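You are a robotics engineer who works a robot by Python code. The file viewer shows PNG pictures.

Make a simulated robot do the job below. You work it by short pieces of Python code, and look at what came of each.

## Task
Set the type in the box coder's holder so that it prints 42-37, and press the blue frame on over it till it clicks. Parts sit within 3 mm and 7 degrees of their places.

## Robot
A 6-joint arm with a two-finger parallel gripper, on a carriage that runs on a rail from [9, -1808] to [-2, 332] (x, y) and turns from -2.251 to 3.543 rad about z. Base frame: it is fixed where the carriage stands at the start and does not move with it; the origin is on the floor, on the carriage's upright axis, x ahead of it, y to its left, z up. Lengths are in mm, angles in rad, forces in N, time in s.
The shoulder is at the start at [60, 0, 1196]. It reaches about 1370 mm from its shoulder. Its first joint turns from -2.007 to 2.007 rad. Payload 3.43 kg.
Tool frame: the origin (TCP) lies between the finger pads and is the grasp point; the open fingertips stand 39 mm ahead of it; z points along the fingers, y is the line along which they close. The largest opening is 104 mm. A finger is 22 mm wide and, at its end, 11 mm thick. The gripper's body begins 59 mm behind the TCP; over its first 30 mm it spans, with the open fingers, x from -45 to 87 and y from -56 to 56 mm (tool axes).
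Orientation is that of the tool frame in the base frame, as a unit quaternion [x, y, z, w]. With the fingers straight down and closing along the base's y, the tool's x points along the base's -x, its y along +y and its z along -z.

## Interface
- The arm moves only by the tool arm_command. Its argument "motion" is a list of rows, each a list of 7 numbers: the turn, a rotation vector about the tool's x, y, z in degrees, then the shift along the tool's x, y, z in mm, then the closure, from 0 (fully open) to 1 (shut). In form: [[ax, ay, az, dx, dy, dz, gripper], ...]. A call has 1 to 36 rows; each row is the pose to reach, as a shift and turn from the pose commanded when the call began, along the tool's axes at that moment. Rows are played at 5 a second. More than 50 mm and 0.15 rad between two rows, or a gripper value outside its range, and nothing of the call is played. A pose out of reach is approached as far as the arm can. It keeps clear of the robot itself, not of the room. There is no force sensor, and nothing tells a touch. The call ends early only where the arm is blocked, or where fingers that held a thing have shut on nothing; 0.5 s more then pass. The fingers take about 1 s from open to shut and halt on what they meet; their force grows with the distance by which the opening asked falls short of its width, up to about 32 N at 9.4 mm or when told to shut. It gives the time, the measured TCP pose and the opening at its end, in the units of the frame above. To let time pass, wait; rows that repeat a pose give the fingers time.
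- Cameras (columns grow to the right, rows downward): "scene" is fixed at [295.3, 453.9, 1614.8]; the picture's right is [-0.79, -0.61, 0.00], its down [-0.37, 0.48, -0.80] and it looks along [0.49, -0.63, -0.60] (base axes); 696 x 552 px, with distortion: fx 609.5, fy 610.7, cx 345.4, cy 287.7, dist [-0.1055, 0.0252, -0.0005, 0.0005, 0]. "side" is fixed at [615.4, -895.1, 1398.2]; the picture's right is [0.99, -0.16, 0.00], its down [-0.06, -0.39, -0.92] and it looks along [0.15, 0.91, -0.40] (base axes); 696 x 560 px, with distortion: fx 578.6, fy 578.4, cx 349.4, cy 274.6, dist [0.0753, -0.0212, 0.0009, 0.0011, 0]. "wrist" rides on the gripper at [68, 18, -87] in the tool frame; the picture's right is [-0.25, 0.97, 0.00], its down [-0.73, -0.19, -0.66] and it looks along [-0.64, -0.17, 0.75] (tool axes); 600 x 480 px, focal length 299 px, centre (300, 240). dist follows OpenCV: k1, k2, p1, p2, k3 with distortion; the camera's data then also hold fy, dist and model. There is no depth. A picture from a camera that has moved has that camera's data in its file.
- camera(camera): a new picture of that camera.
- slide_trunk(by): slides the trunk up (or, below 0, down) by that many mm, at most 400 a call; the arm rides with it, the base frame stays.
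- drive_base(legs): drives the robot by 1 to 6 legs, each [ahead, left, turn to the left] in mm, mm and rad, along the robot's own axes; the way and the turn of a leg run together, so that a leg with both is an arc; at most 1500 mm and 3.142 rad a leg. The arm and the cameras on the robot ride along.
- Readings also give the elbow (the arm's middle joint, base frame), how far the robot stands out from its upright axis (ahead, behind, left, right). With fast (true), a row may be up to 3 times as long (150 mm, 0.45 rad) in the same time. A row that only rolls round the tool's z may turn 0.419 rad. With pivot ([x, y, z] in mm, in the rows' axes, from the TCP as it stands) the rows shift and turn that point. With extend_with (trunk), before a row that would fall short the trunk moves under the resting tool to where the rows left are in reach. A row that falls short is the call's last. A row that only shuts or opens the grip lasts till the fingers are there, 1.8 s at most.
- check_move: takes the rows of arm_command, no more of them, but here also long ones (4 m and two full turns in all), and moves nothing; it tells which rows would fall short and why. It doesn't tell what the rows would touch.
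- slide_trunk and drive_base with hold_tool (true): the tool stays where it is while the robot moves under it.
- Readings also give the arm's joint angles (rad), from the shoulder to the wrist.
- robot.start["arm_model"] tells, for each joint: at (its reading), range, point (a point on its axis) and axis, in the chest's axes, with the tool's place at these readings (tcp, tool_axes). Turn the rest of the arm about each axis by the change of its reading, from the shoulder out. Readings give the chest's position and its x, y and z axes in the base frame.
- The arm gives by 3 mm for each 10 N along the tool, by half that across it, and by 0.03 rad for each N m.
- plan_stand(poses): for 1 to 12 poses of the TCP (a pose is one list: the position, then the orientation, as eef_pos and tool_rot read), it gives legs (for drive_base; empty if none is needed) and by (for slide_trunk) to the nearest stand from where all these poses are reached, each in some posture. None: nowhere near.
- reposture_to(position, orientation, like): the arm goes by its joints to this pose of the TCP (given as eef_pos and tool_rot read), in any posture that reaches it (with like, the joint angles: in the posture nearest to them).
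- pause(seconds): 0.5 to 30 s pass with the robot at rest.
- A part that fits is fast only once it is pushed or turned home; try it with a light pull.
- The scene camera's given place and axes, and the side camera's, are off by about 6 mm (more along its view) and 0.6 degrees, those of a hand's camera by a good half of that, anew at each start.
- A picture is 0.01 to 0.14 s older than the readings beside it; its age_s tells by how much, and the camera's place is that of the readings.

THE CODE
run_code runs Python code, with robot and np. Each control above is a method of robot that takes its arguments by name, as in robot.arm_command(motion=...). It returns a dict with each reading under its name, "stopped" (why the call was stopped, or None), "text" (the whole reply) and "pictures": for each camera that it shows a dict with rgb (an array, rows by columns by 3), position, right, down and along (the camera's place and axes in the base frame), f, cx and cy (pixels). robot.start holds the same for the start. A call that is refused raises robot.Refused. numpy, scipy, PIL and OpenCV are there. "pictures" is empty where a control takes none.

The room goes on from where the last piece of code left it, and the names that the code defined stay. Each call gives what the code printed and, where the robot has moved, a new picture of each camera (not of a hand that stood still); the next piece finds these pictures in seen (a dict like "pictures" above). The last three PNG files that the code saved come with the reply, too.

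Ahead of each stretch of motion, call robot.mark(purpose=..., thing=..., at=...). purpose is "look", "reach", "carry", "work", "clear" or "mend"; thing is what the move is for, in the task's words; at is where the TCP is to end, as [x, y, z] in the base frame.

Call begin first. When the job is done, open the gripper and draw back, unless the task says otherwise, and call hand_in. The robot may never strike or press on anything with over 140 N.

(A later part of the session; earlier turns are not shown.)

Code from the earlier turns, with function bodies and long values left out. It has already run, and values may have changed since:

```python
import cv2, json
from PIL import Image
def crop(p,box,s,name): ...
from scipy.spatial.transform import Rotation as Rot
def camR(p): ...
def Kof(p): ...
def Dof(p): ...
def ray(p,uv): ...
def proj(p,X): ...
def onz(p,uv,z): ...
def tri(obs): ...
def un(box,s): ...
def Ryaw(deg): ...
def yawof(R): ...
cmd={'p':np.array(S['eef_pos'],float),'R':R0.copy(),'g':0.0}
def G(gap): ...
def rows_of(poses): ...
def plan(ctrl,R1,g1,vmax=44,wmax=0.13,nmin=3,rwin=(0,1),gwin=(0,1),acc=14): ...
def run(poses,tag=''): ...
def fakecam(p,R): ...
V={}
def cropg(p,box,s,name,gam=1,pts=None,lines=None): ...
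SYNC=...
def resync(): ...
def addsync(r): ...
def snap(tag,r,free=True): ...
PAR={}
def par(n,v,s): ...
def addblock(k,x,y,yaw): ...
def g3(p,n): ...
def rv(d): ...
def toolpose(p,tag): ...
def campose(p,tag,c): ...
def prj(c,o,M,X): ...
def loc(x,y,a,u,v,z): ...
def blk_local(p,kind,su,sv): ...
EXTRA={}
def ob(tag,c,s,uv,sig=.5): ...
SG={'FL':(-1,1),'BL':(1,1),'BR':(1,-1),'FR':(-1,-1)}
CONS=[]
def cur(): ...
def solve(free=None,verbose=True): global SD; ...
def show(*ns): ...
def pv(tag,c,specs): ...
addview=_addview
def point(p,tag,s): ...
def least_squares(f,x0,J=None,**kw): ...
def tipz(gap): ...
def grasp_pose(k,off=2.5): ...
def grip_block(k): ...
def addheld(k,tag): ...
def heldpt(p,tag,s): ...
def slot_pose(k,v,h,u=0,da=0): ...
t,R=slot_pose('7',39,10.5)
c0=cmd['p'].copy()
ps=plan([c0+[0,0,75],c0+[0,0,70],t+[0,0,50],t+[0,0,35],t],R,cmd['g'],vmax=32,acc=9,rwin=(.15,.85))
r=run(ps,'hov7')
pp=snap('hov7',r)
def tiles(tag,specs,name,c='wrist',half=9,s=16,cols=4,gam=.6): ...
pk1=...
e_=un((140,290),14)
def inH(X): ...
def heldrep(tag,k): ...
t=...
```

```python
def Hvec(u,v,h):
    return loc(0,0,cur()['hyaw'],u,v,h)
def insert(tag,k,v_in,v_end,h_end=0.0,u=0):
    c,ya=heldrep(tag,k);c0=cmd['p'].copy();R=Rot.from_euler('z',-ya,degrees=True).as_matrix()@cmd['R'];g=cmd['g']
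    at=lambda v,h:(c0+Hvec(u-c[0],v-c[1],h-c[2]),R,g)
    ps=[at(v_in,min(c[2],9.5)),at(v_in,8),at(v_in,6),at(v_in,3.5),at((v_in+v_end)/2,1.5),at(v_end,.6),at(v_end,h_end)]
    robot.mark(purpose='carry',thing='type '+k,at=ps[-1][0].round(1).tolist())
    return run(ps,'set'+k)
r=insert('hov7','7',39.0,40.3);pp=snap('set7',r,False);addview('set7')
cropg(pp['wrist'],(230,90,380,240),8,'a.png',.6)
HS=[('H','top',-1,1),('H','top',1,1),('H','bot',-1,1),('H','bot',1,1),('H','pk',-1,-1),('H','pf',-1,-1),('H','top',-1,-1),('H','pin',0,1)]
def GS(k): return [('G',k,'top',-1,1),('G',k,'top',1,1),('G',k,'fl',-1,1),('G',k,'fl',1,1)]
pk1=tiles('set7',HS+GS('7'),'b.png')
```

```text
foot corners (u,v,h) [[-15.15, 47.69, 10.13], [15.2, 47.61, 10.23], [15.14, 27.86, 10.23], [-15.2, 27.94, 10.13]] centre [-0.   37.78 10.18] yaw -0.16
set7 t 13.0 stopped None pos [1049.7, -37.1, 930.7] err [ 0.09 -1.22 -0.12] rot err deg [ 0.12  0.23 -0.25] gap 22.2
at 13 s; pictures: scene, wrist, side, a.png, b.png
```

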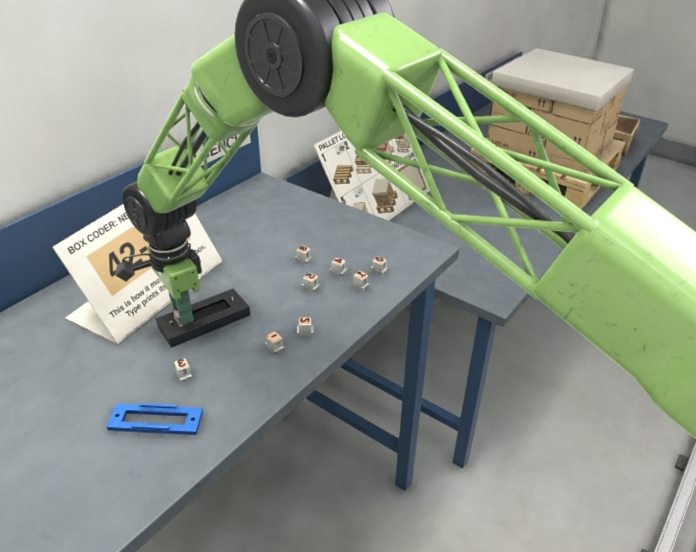

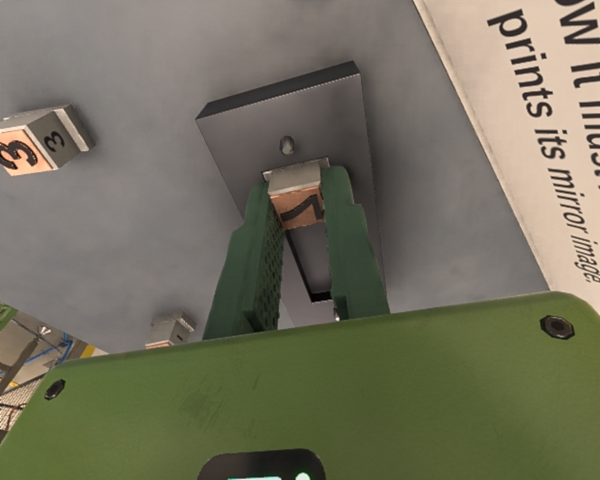

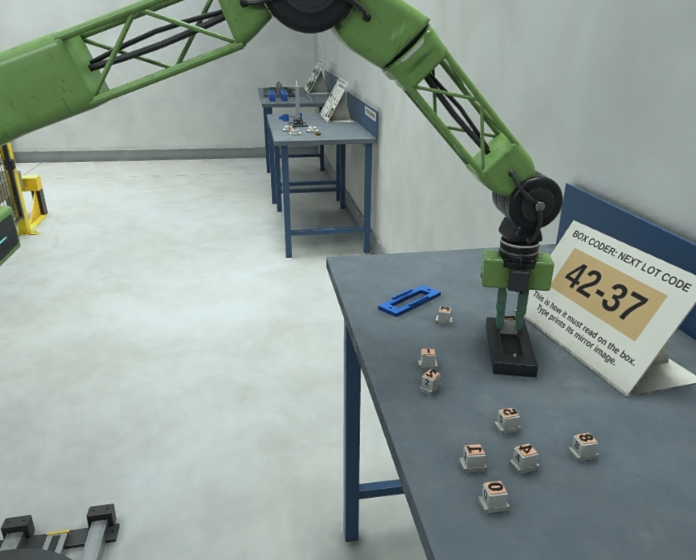

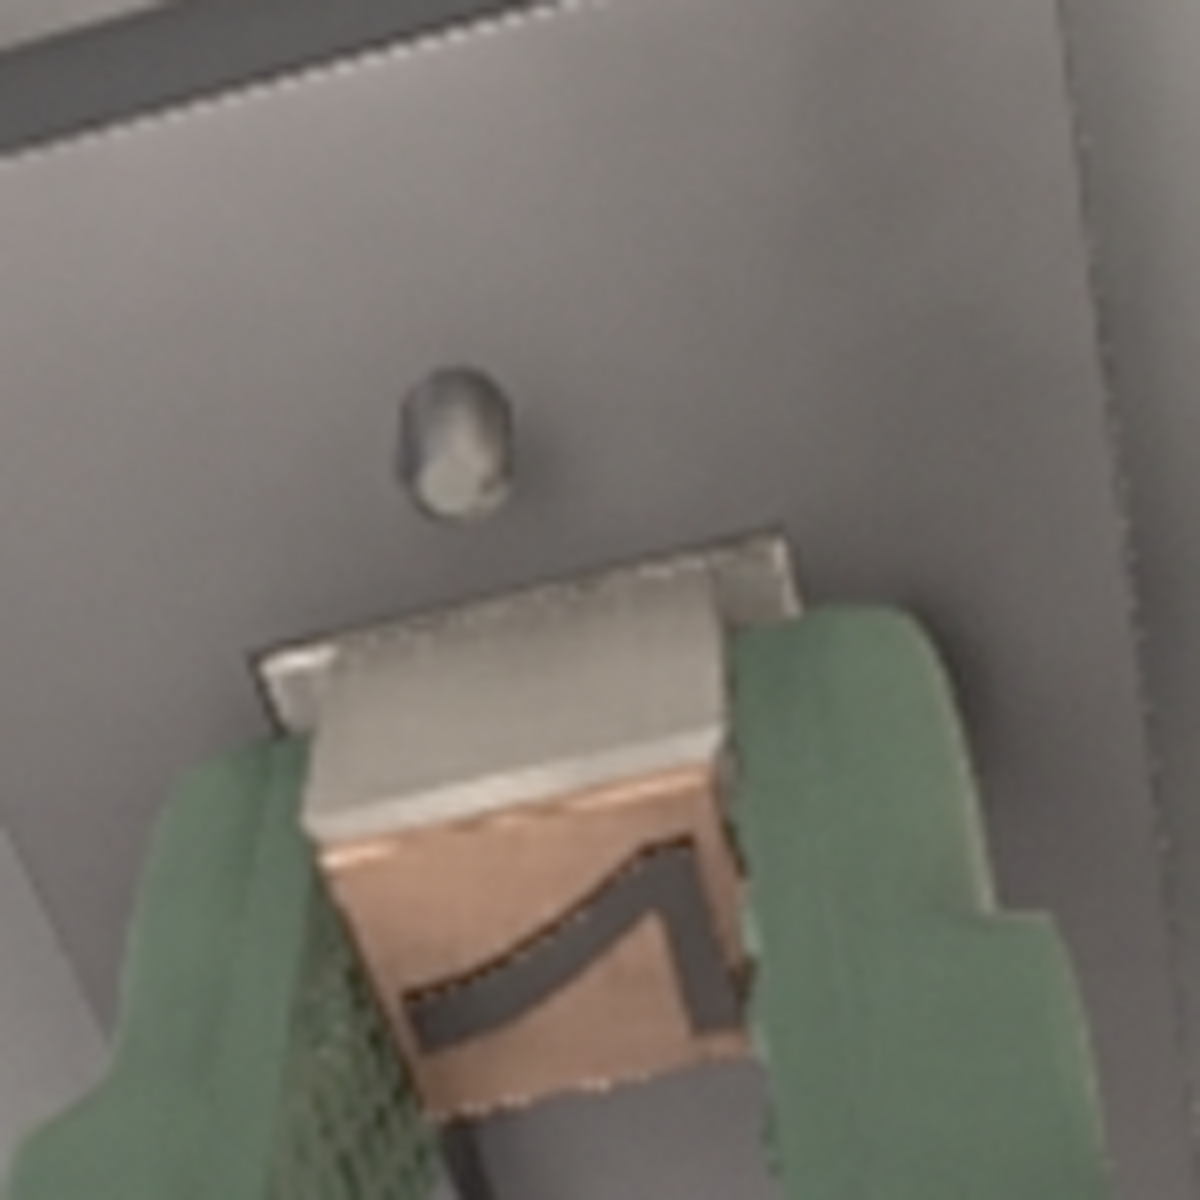

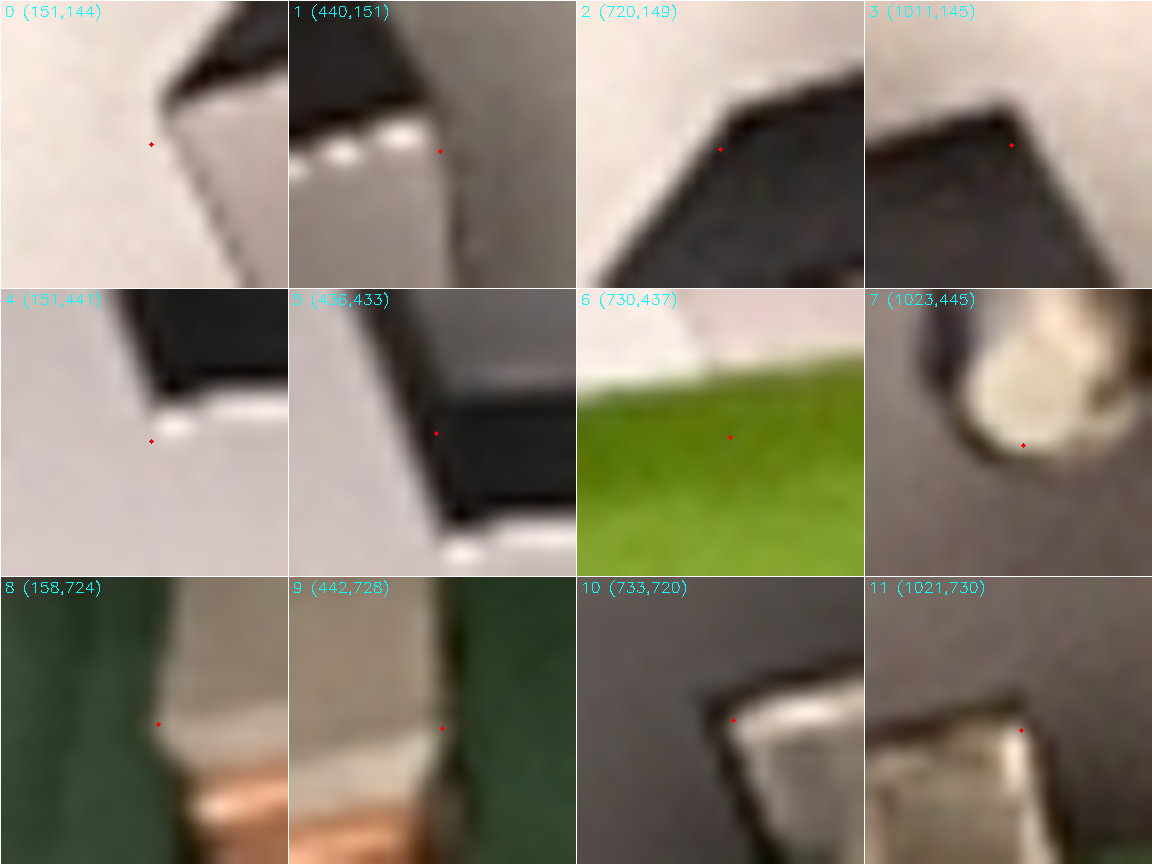

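```python
pk1({0:(161,108),1:(436,111),2:(728,108),3:(1013,101),4:(155,414),5:(443,405),7:(1028,397),8:(157,724),9:(442,726),10:(730,720)},.3)
e_=un((230,90),8);ob('set7','wrist',('H','pk',-1,1),e_(247,653),.35);ob('set7','wrist',('H','pk',1,1),e_(785,525),.35)
solve();show('zt','h*','H*','P*','g7*','bw','bd','bh','fd','fh','set7*','wrist*','pin*','b3*');heldrep('set7','7');heldrep('hov7','7')
```

```text
rms 0.67
zt=880.82±0.66  hx=1037.81±0.24  hy=-72.48±0.31  hyaw=-17.48±0.09  HL=158.81±0.30  HW=67.13±0.18  Hh=21.33±0.24  PL=100.86±0.24  PW=30.98±0.14  Pd=7.23±0.23  pinS=60.90±0.19  pinH=8.66±0.37  bw=19.77±0.09  bd=22.19±0.11  bh=25.17±0.21  fd=30.41±0.13  fh=7.02±0.18  wrist_t0=5.49±0.32  wrist_r0=0.22±0.08  wrist_t1=0.67±0.19  wrist_r1=0.24±0.07  wrist_t2=-5.46±0.65  wrist_r2=-0.04±0.06  b3x=958.42±0.41  b3y=43.62±0.42  b3a=-23.91±0.27  g7_t0=2.58±0.32  g7_t1=-0.21±0.12  g7_t2=36.62±0.68  g7_r0=-0.11±0.17  g7_r1=-0.25±0.28  g7_r2=0.21±0.18  hov7_t0=0.37±0.23  hov7_r0=-0.06±0.08  hov7_t1=-0.16±0.23  hov7_r1=-0.01±0.10  hov7_t2=-0.10±0.25  hov7_r2=0.02±0.07  hov7_g=-0.00±0.30  set7_t0=-0.35±0.23  set7_r0=-0.02±0.10  set7_t1=-0.37±0.24  set7_r1=0.04±0.11  set7_t2=0.66±0.27  set7_r2=-0.06±0.08  set7_g=-0.00±0.30
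foot corners (u,v,h) [[-15.06, 49.45, -0.17], [15.35, 49.33, -0.26], [15.27, 29.55, -0.2], [-15.14, 29.67, -0.11]] centre [ 0.1  39.5  -0.19] yaw -0.23
foot corners (u,v,h) [[-15.21, 47.69, 10.0], [15.19, 47.61, 10.09], [15.14, 27.84, 10.12], [-15.27, 27.92, 10.03]] centre [-0.04 37.76 10.06] yaw -0.16
at 13 s; pictures: none, as the robot has not moved
```

```python
resync()
def release_and_grip(kprev,k,hmid=60,vmax=36):
    c0=cmd['p'].copy();Rp=cmd['R'].copy()
    robot.mark(purpose='clear',thing='type '+kprev,at=c0.round(1).tolist())
    run([(c0,Rp,G(34))],'open'+kprev)
    g,R=grasp_pose(k)
    robot.mark(purpose='reach',thing='type '+k,at=g.round(1).tolist())
    ps=plan([c0+[0,0,hmid],c0+[0,0,hmid],g+[0,0,hmid+15],g+[0,0,hmid+10],g+[0,0,hmid-10],g],R,G(42),vmax=vmax,acc=8,rwin=(.22,.75),gwin=(.2,.6))
    print(np.array([q[0]-c0 for q in ps]).round().tolist())
    ps+=[(g,R,G(42)),(g,R,G(13))]
    return run(ps,'grip'+k)
r=release_and_grip('7','3');pp=snap('grip3',r,False);addview('grip3');addheld('3','grip3')
cropg(pp['wrist'],(250,130,350,240),9,'a.png',.7,pts=pv('grip3','wrist',GS('3')))
cropg(pp['scene'],(145,275,275,395),8,'b.png',.8)
```

```text
resync [ 0.04 -0.01 -0.03] [-0.14 -0.17  0.24] res [[0.6, -0.1, -0.5], [0.1, 0.8, -0.4], [-0.2, -0.2, 0.4], [-0.6, -0.4, 0.5]]
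open7 t 13.6 stopped None pos [1049.8, -37.3, 930.6] err [ 0.33 -1.25 -0.46] rot err deg [ 0.24  0.22 -0.38] gap 34.0
[[-0.0, 0.0, 4.0], [-0.0, 0.0, 14.0], [-2.0, 2.0, 32.0], [-16.0, 13.0, 49.0], [-40.0, 33.0, 55.0], [-64.0, 54.0, 54.0], [-86.0, 73.0, 41.0], [-92.0, 77.0, 17.0], [-92.0, 77.0, -1.0], [-92.0, 77.0, -11.0], [-92.0, 77.0, -15.0]]
grip3 t 17.0 stopped None pos [957.2, 40.3, 916.7] err [-0.2  -1.04  0.64] rot err deg [ 0.16 -0.03  0.08] gap 21.9
at 17 s; pictures: scene, wrist, side, a.png, b.png
```

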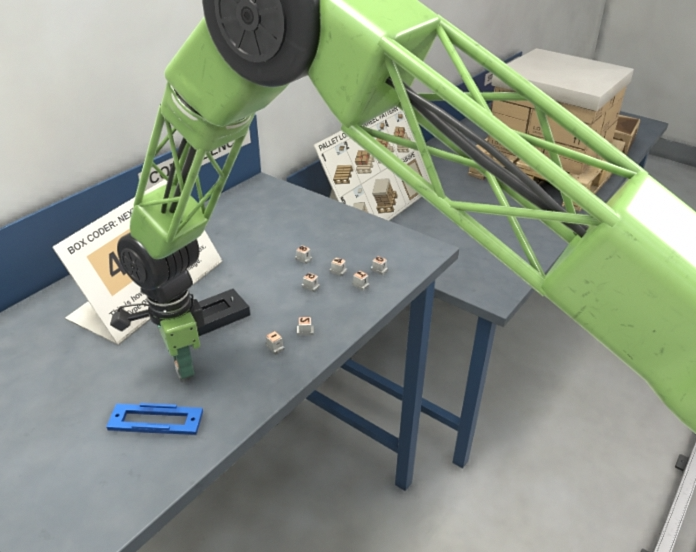

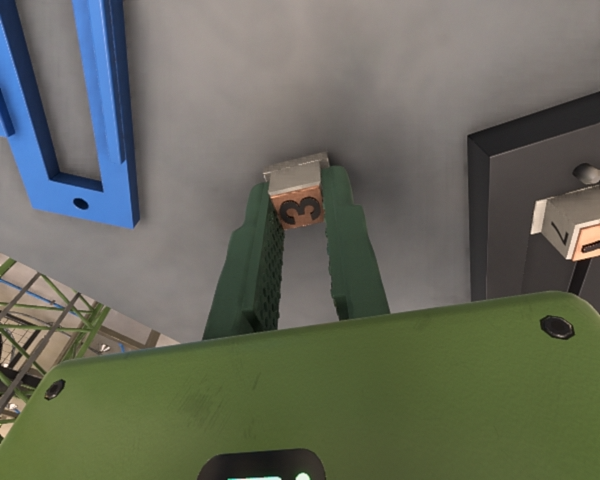

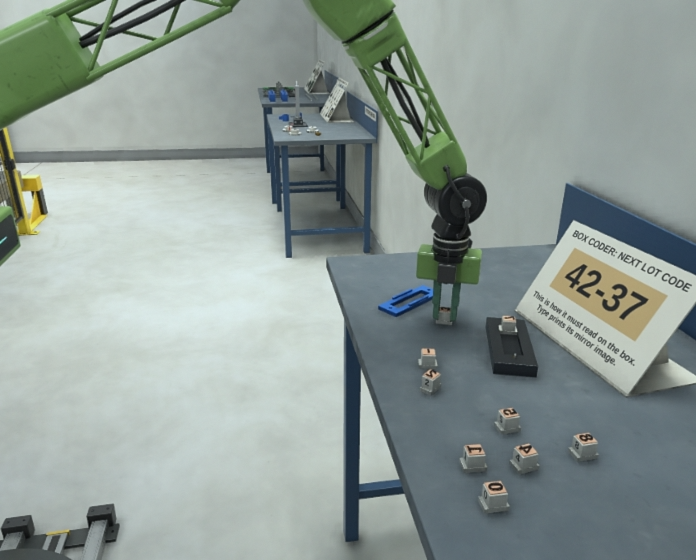

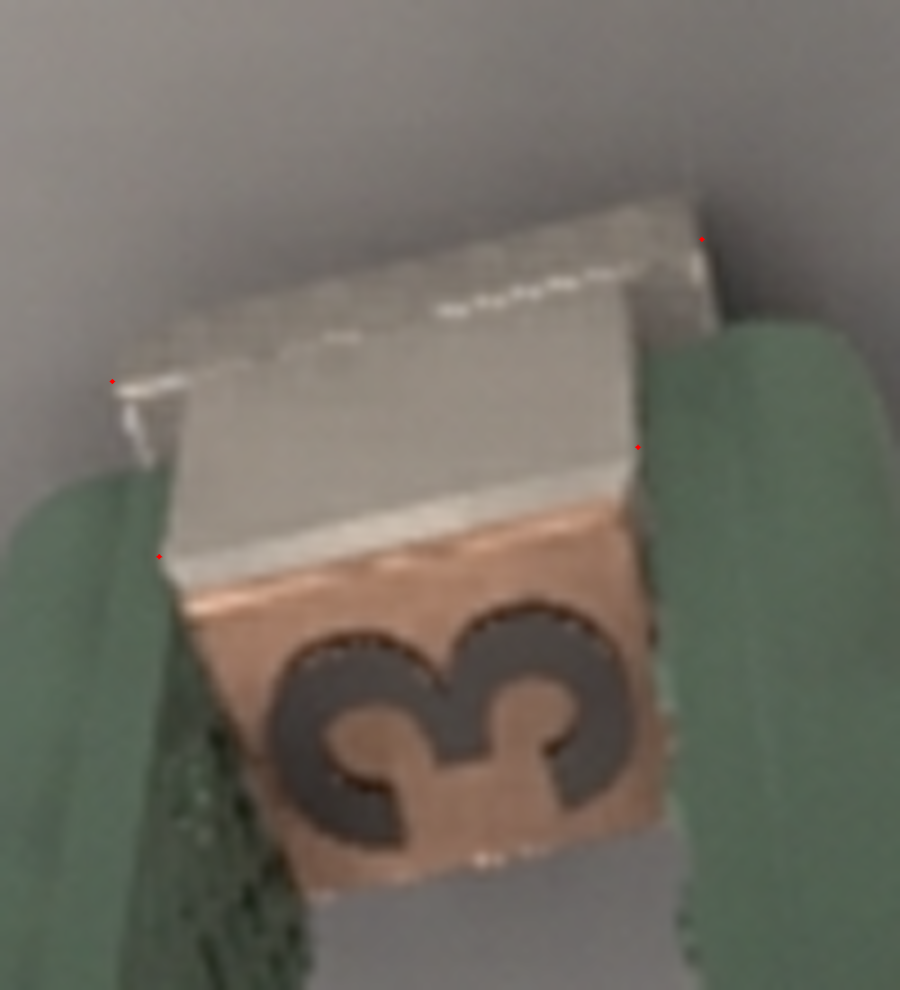

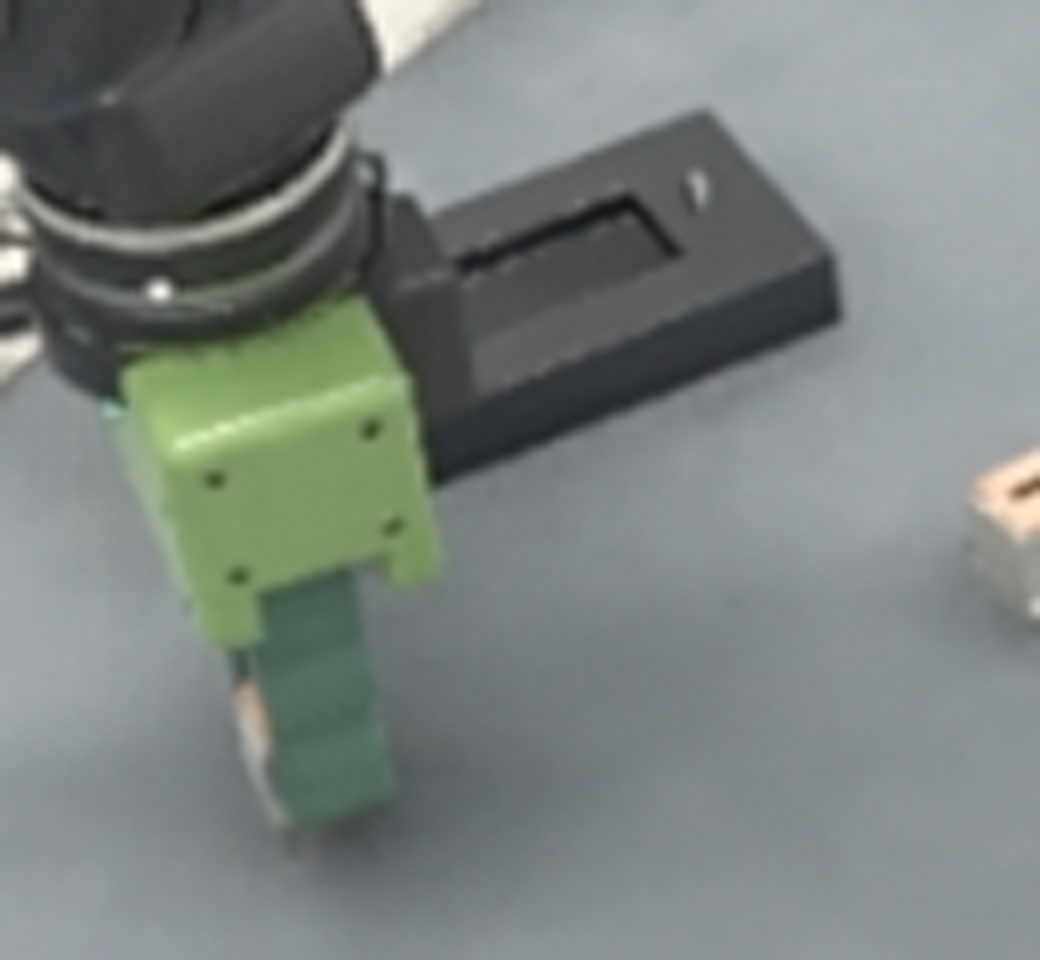

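```python
e_=un((250,130),9)
for s,u in zip(GS('3'),[(161,561),(638,453),(113,388),(700,247)]): ob('grip3','wrist',s,e_(*u),.4)
solve();show('g3*')
def carry(k,v,hs=(95,95),he=(60,45),dv=-6,vmax=34):
    t,R=slot_pose(k,v,10.0);c0=cmd['p'].copy()
    robot.mark(purpose='carry',thing='type '+k,at=slot_pose(k,v+3,0)[0].round(1).tolist())
    ps=plan([c0+[0,0,hs[0]],c0+[0,0,hs[1]],t+Hvec(0,2*dv,he[0]),t+Hvec(0,dv,he[1]),t+Hvec(0,0,20),t],R,cmd['g'],vmax=vmax,acc=8,rwin=(.15,.75))
    print(np.array([inH(q[0]+q[1]@g3(cur(),f'g{k}_t')) for q in ps]).round().tolist())
    return ps
ps=carry('3',17.3)
```

```text
rms 0.66
g3_t0=3.02±0.36  g3_t1=-0.08±0.15  g3_t2=35.87±0.68  g3_r0=0.04±0.25  g3_r1=-0.15±0.43  g3_r2=0.02±0.25
[[-111.0, 87.0, -11.0], [-111.0, 87.0, 1.0], [-110.0, 87.0, 21.0], [-104.0, 82.0, 48.0], [-81.0, 66.0, 65.0], [-54.0, 47.0, 67.0], [-26.0, 29.0, 60.0], [-6.0, 17.0, 45.0], [-0.0, 16.0, 26.0], [-0.0, 17.0, 14.0], [0.0, 17.0, 10.0]]
at 17 s; pictures: none, as the robot has not moved
```

```python
ps=carry('3',17.3,he=(65,55),dv=-13,vmax=32)
r=run(ps,'hov3');pp=snap('hov3',r);addview('hov3')
def addset(k,v):
    p=cur();X=loc(p['hx'],p['hy'],p['hyaw'],0,v,0);addblock(k,X[0],X[1],p['hyaw']);PAR[f'b{k}a'][2]=1.5
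addset('7a',39.5)
cropg(pp['wrist'],(220,70,380,240),7,'a.png',.6)
pk1=tiles('hov3',HS+GS('3')+[('S','7a',*s[2:]) for s in GS('')],'b.png')
```

```text
[[-111.0, 87.0, -11.0], [-111.0, 87.0, 0.0], [-110.0, 87.0, 19.0], [-106.0, 83.0, 44.0], [-89.0, 70.0, 63.0], [-67.0, 52.0, 70.0], [-43.0, 34.0, 69.0], [-20.0, 18.0, 61.0], [-3.0, 13.0, 43.0], [-0.0, 16.0, 25.0], [-0.0, 17.0, 14.0], [0.0, 17.0, 10.0]]
hov3 t 19.9 stopped None pos [1041.8, -59.0, 940.7] err [-0.39 -0.13 -0.1 ] rot err deg [-0.23  0.12  0.21] gap 21.9
at 20 s; pictures: scene, wrist, side, a.png, b.png
```

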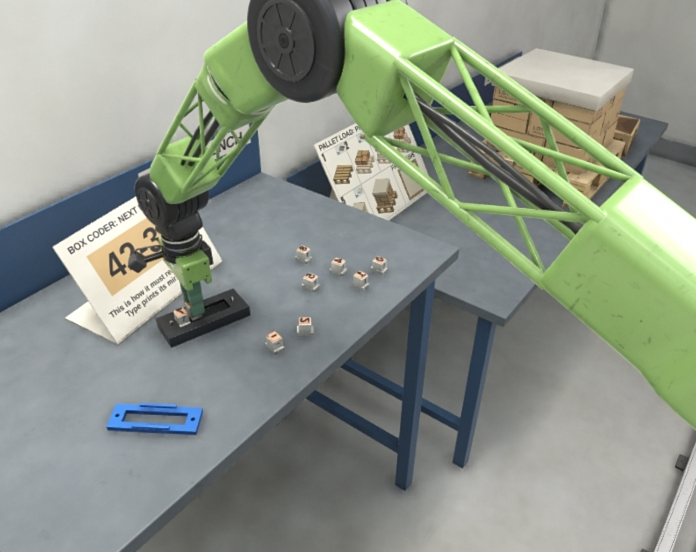

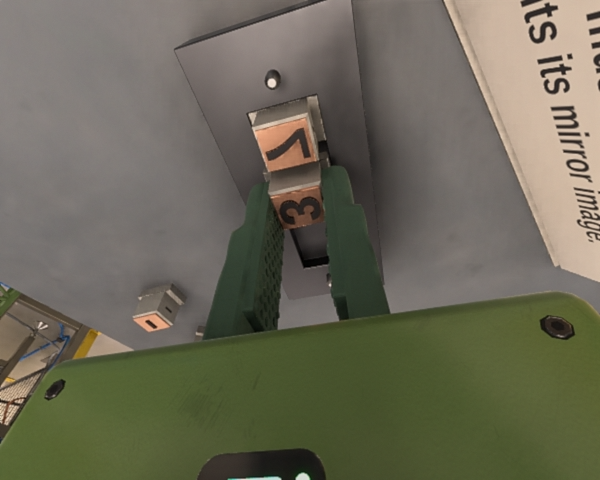

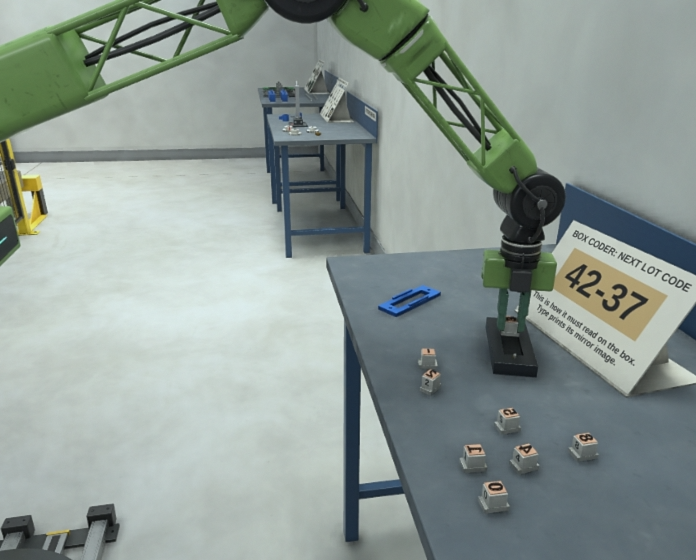

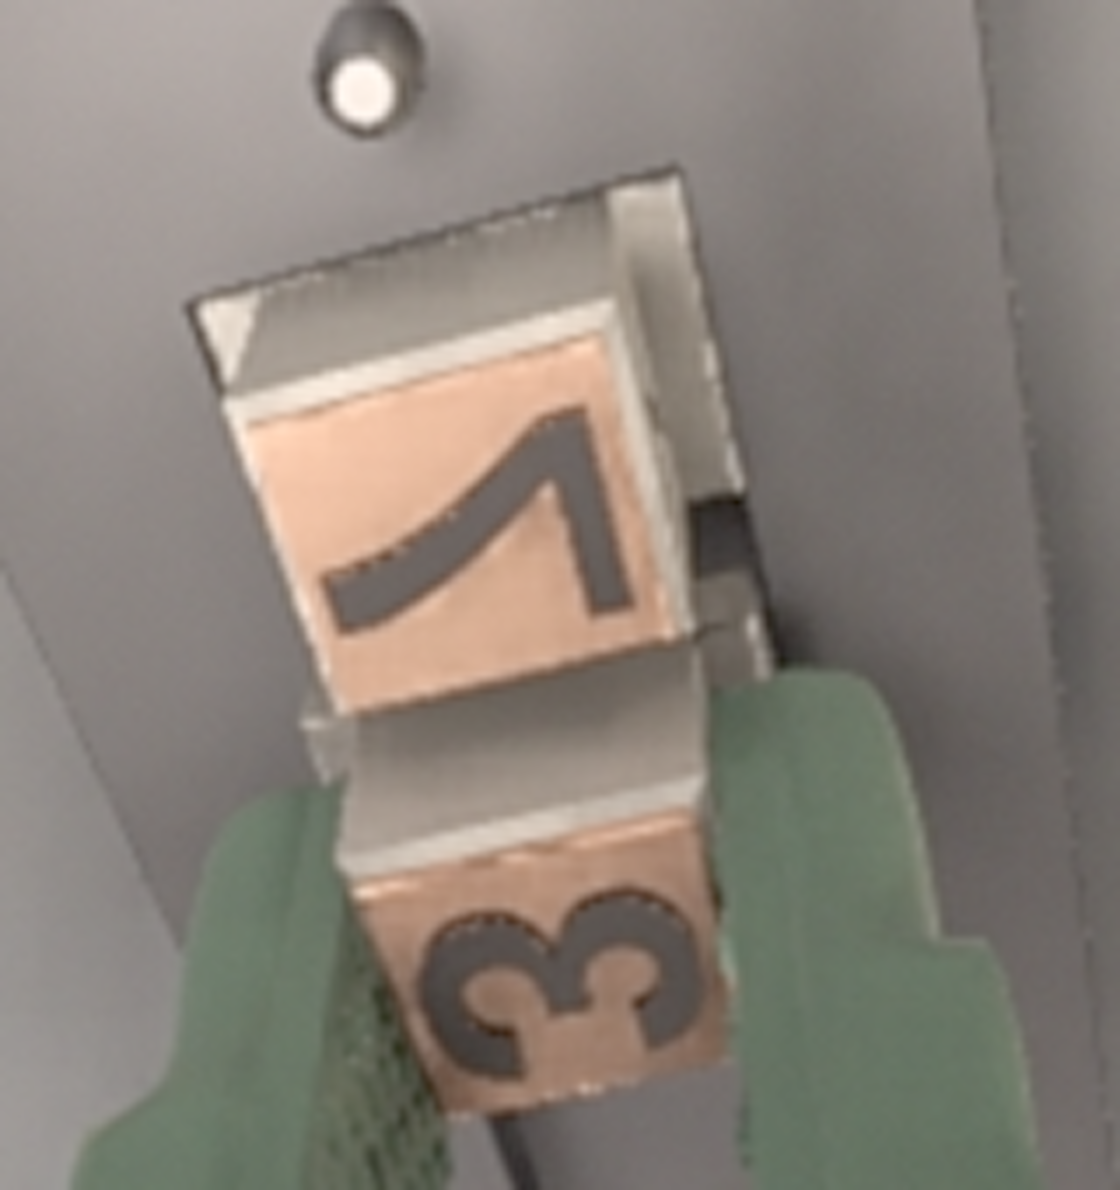

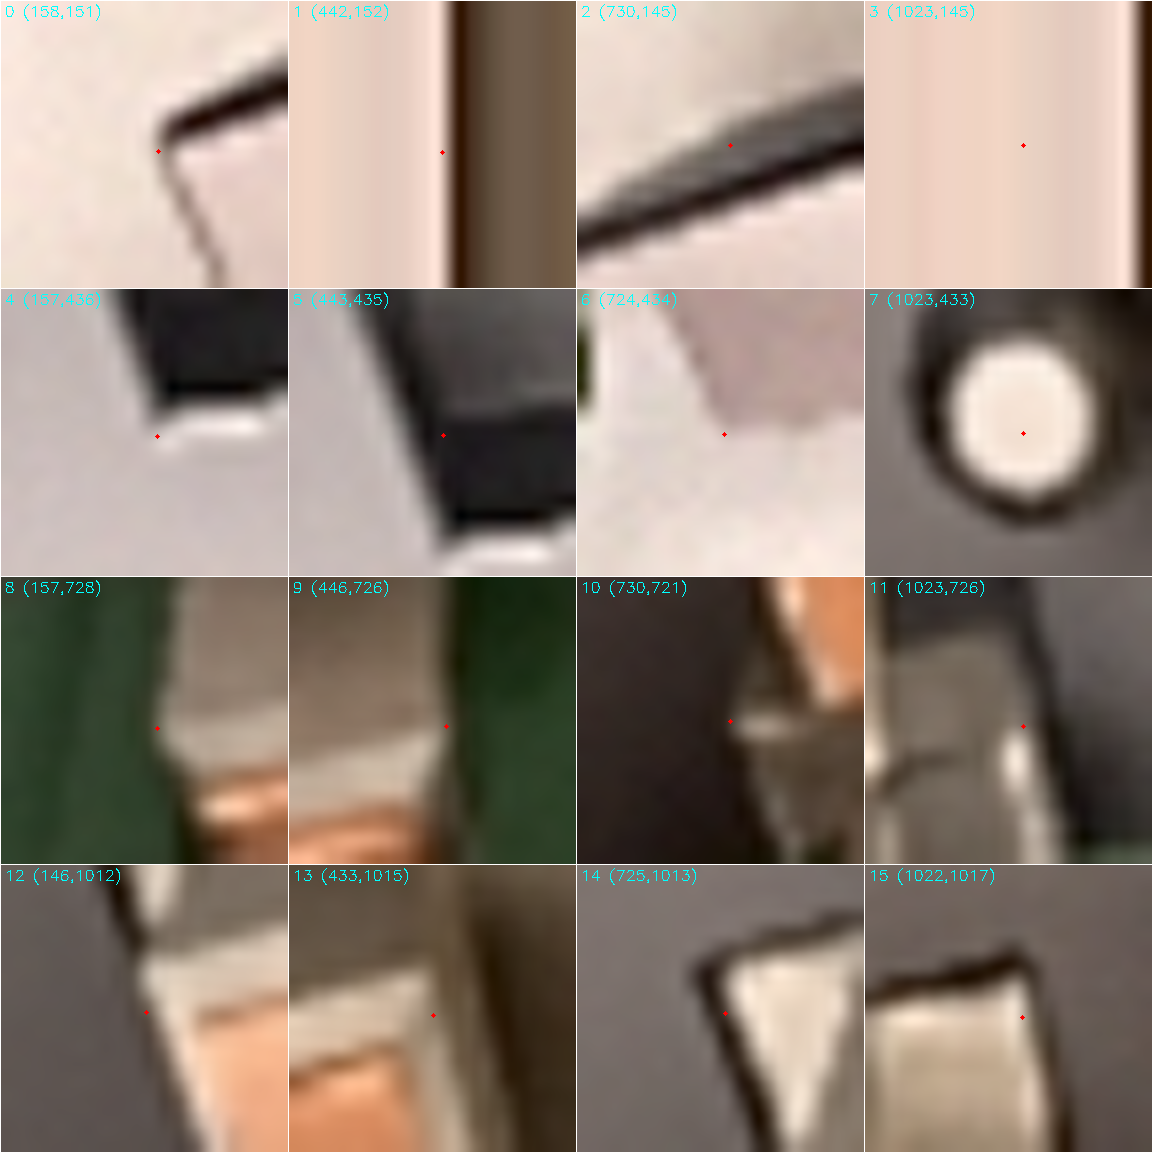

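```python
pk1({0:(158,141),4:(156,419),5:(443,421),6:(725,430),7:(1022,415),8:(155,725),9:(446,724),10:(730,721),11:(1023,729),12:(139,966),13:(432,968),14:(721,969),15:(1022,978)},.3)
e_=un((220,70),7);ob('hov3','wrist',('H','pk',-1,1),e_(184,303),.35);ob('hov3','wrist',('H','pk',1,1),e_(682,164),.35);ob('hov3','wrist',('S','7a','fl',1,-1),e_(744,491),.35)
solve();show('zt','h*','H*','P*','g3*','bw','bd','bh','fd','fh')
def setrep(*ks):
    p=cur()
    for k in ks: print(k,inH([p[f'b{k}x'],p[f'b{k}y'],0])[:2],round(p[f'b{k}a']-p['hyaw'],2))
setrep('7a');heldrep('hov3','3')
```

```text
rms 0.66
zt=880.66±0.61  hx=1037.87±0.22  hy=-72.37±0.29  hyaw=-17.46±0.08  HL=158.81±0.30  HW=67.23±0.17  Hh=21.42±0.23  PL=100.86±0.22  PW=31.11±0.12  Pd=7.28±0.19  bw=19.82±0.08  bd=22.23±0.09  bh=25.21±0.20  fd=30.43±0.11  fh=7.07±0.18  hov7_t0=0.40±0.21  hov7_r0=-0.05±0.08  hov7_t1=-0.09±0.21  hov7_r1=-0.01±0.10  hov7_t2=-0.20±0.23  hov7_r2=0.02±0.07  hov7_g=0.00±0.30  g3_t0=2.92±0.32  g3_t1=-0.11±0.13  g3_t2=35.99±0.65  g3_r0=0.02±0.21  g3_r1=-0.26±0.34  g3_r2=0.08±0.20  hov3_t0=-0.16±0.20  hov3_r0=-0.00±0.10  hov3_t1=-0.20±0.20  hov3_r1=-0.00±0.11  hov3_t2=0.20±0.24  hov3_r2=-0.04±0.08  hov3_g=-0.00±0.30
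7a [ 0.09 40.09] -0.31
foot corners (u,v,h) [[-15.72, 26.33, 10.03], [14.71, 26.34, 9.98], [14.72, 6.52, 10.17], [-15.71, 6.51, 10.22]] centre [-0.5  16.42 10.1 ] yaw 0.03
at 20 s; pictures: none, as the robot has not moved
```

```python
r=insert('hov3','3',18.8,21.2);pp=snap('set3',r,False);addview('set3');addset('7b',40.4)
HS=[('H','top',-1,1),('H','top',1,1),('H','pk',-1,1),('H','pk',1,1),('H','pk',-1,-1),('H','pf',-1,-1),('H','top',-1,-1),('H','pin',0,1)]
def SS(k): return [('S',k,*s[2:]) for s in GS('')]
cropg(pp['wrist'],(220,70,380,240),7,'a.png',.6)
pk1=tiles('set3',HS+GS('3')+SS('7b'),'b.png')
```

```text
foot corners (u,v,h) [[-15.72, 26.33, 10.03], [14.71, 26.34, 9.98], [14.72, 6.52, 10.17], [-15.71, 6.51, 10.22]] centre [-0.5  16.42 10.1 ] yaw 0.03
set3 t 21.5 stopped None pos [1043.2, -54.9, 931.8] err [-0.9  -0.44  1.1 ] rot err deg [-0.3   0.21  0.08] gap 21.9
at 22 s; pictures: scene, wrist, side, a.png, b.png
```

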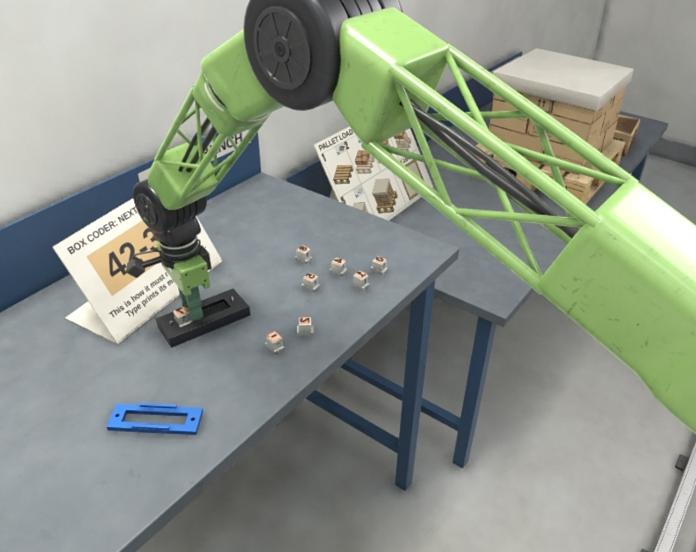

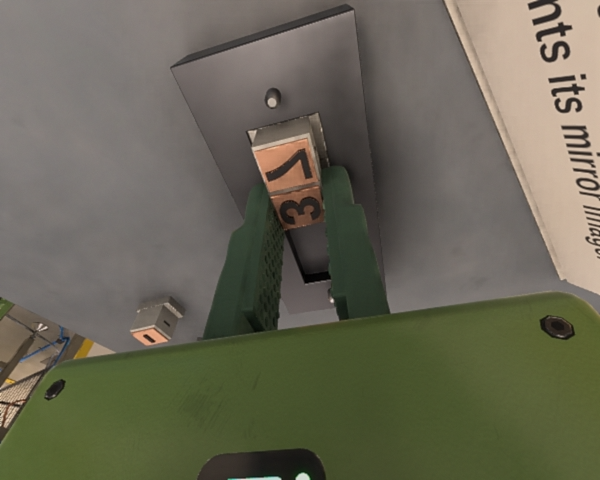

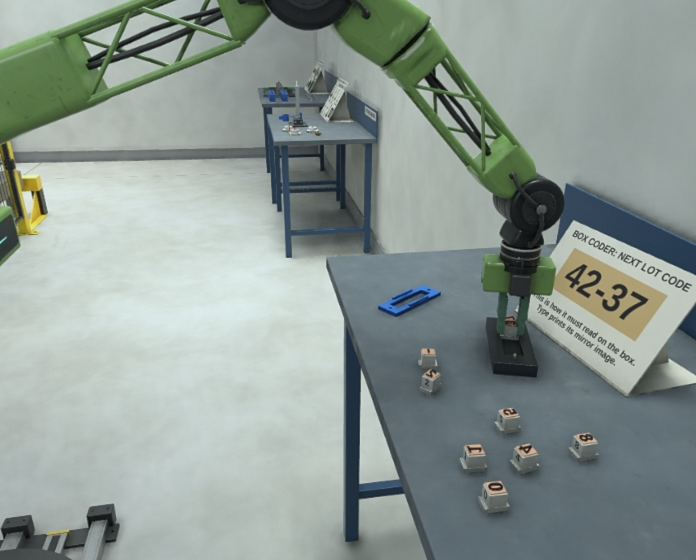

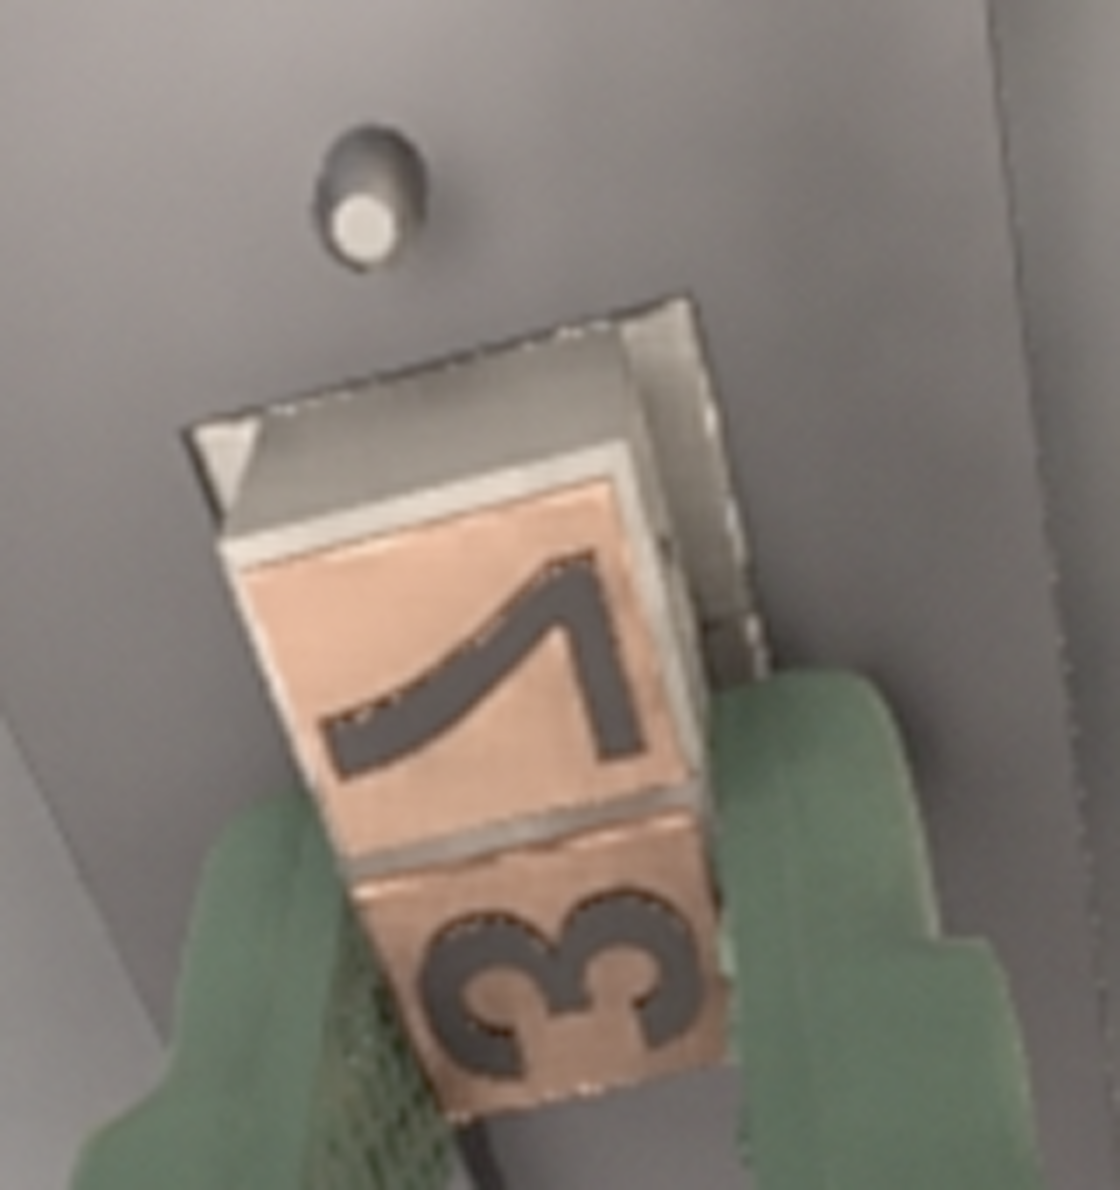

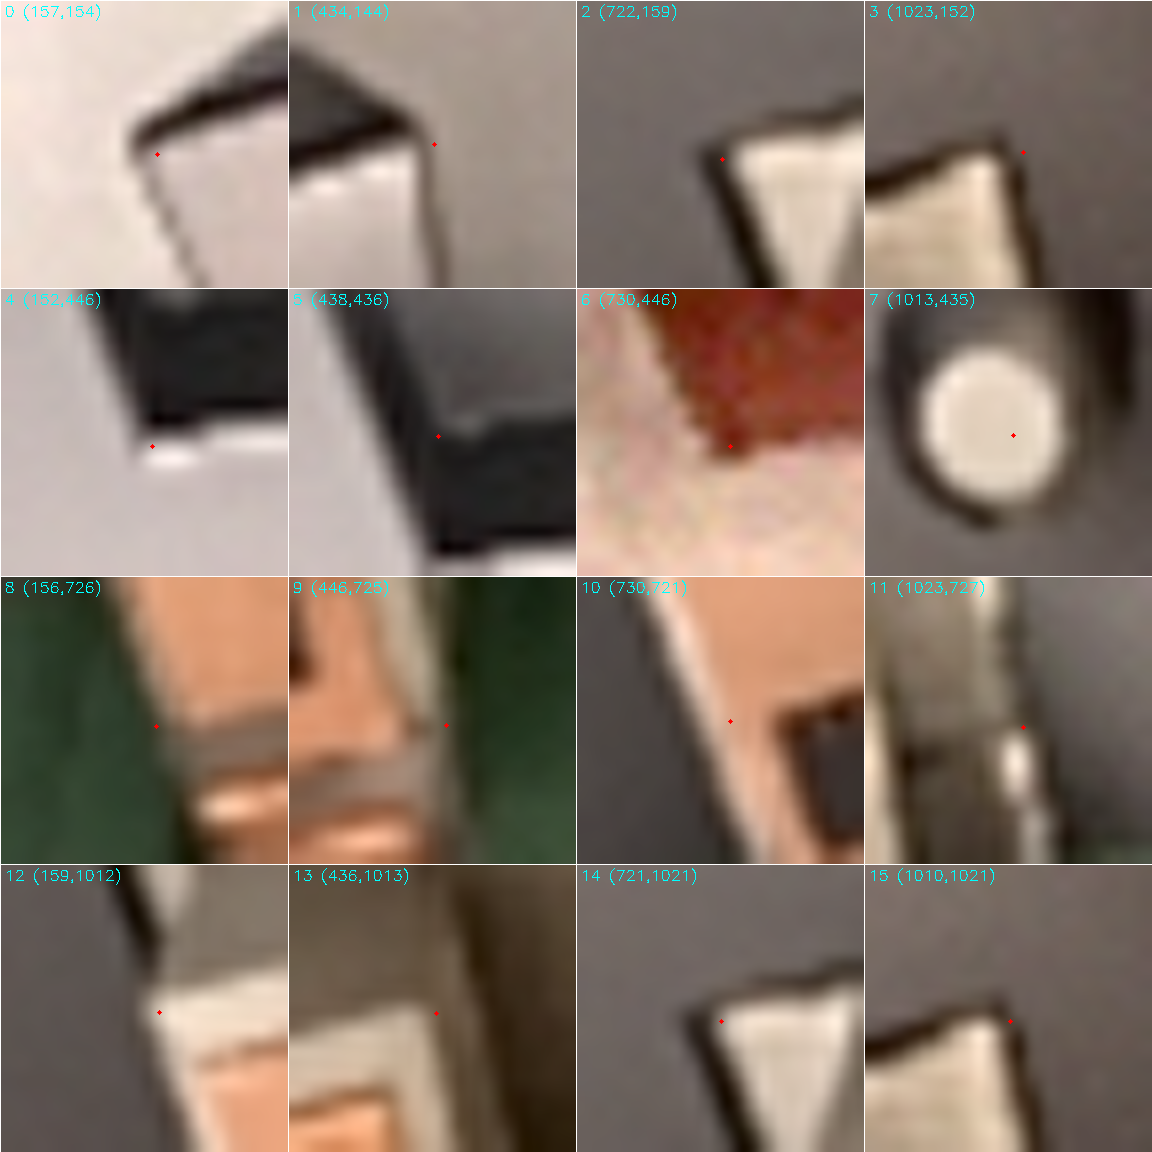

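```python
pk1({0:(130,145),1:(423,131),2:(698,148),3:(1007,132),4:(139,446),5:(430,436),6:(714,458),7:(993,425),12:(145,996),13:(423,1001),14:(711,1012),15:(998,1011)},.3)
solve();setrep('7b');c,_=heldrep('set3','3');show('b-*')
assert abs(c[2])<1
r=release_and_grip('3','-',hmid=62);pp=snap('grip-',r,False);addview('grip-');addheld('-','grip-')
cropg(pp['wrist'],(250,130,350,240),9,'a.png',.7,pts=pv('grip-','wrist',GS('-')))
cropg(pp['scene'],(145,275,275,365),8,'b.png',.8)
```

```text
rms 0.66
7b [ 0.13 40.38] -0.04
foot corners (u,v,h) [[-15.15, 30.54, 0.8], [15.28, 30.53, 0.79], [15.28, 10.7, 0.96], [-15.15, 10.7, 0.97]] centre [ 0.06 20.62  0.88] yaw -0.01
b-x=882.96±0.53  b-y=-100.90±0.46  b-a=-10.83±0.79
open3 t 22.1 stopped None pos [1043.1, -55.0, 931.8] err [-1.   -0.54  1.1 ] rot err deg [ 0.04 -0.25  0.24] gap 33.8
[[-0.0, -0.0, 4.0], [-0.0, -0.0, 15.0], [-4.0, -1.0, 33.0], [-24.0, -7.0, 49.0], [-56.0, -17.0, 56.0], [-88.0, -27.0, 57.0], [-121.0, -37.0, 55.0], [-151.0, -46.0, 43.0], [-161.0, -49.0, 19.0], [-162.0, -49.0, 0.0], [-162.0, -49.0, -11.0], [-162.0, -49.0, -15.0]]
grip- t 25.5 stopped None pos [881.5, -104.9, 916.1] err [-0.99 -1.55  0.22] rot err deg [ 0.    0.   -0.05] gap 22.1
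at 26 s; pictures: scene, wrist, side, a.png, b.png
```

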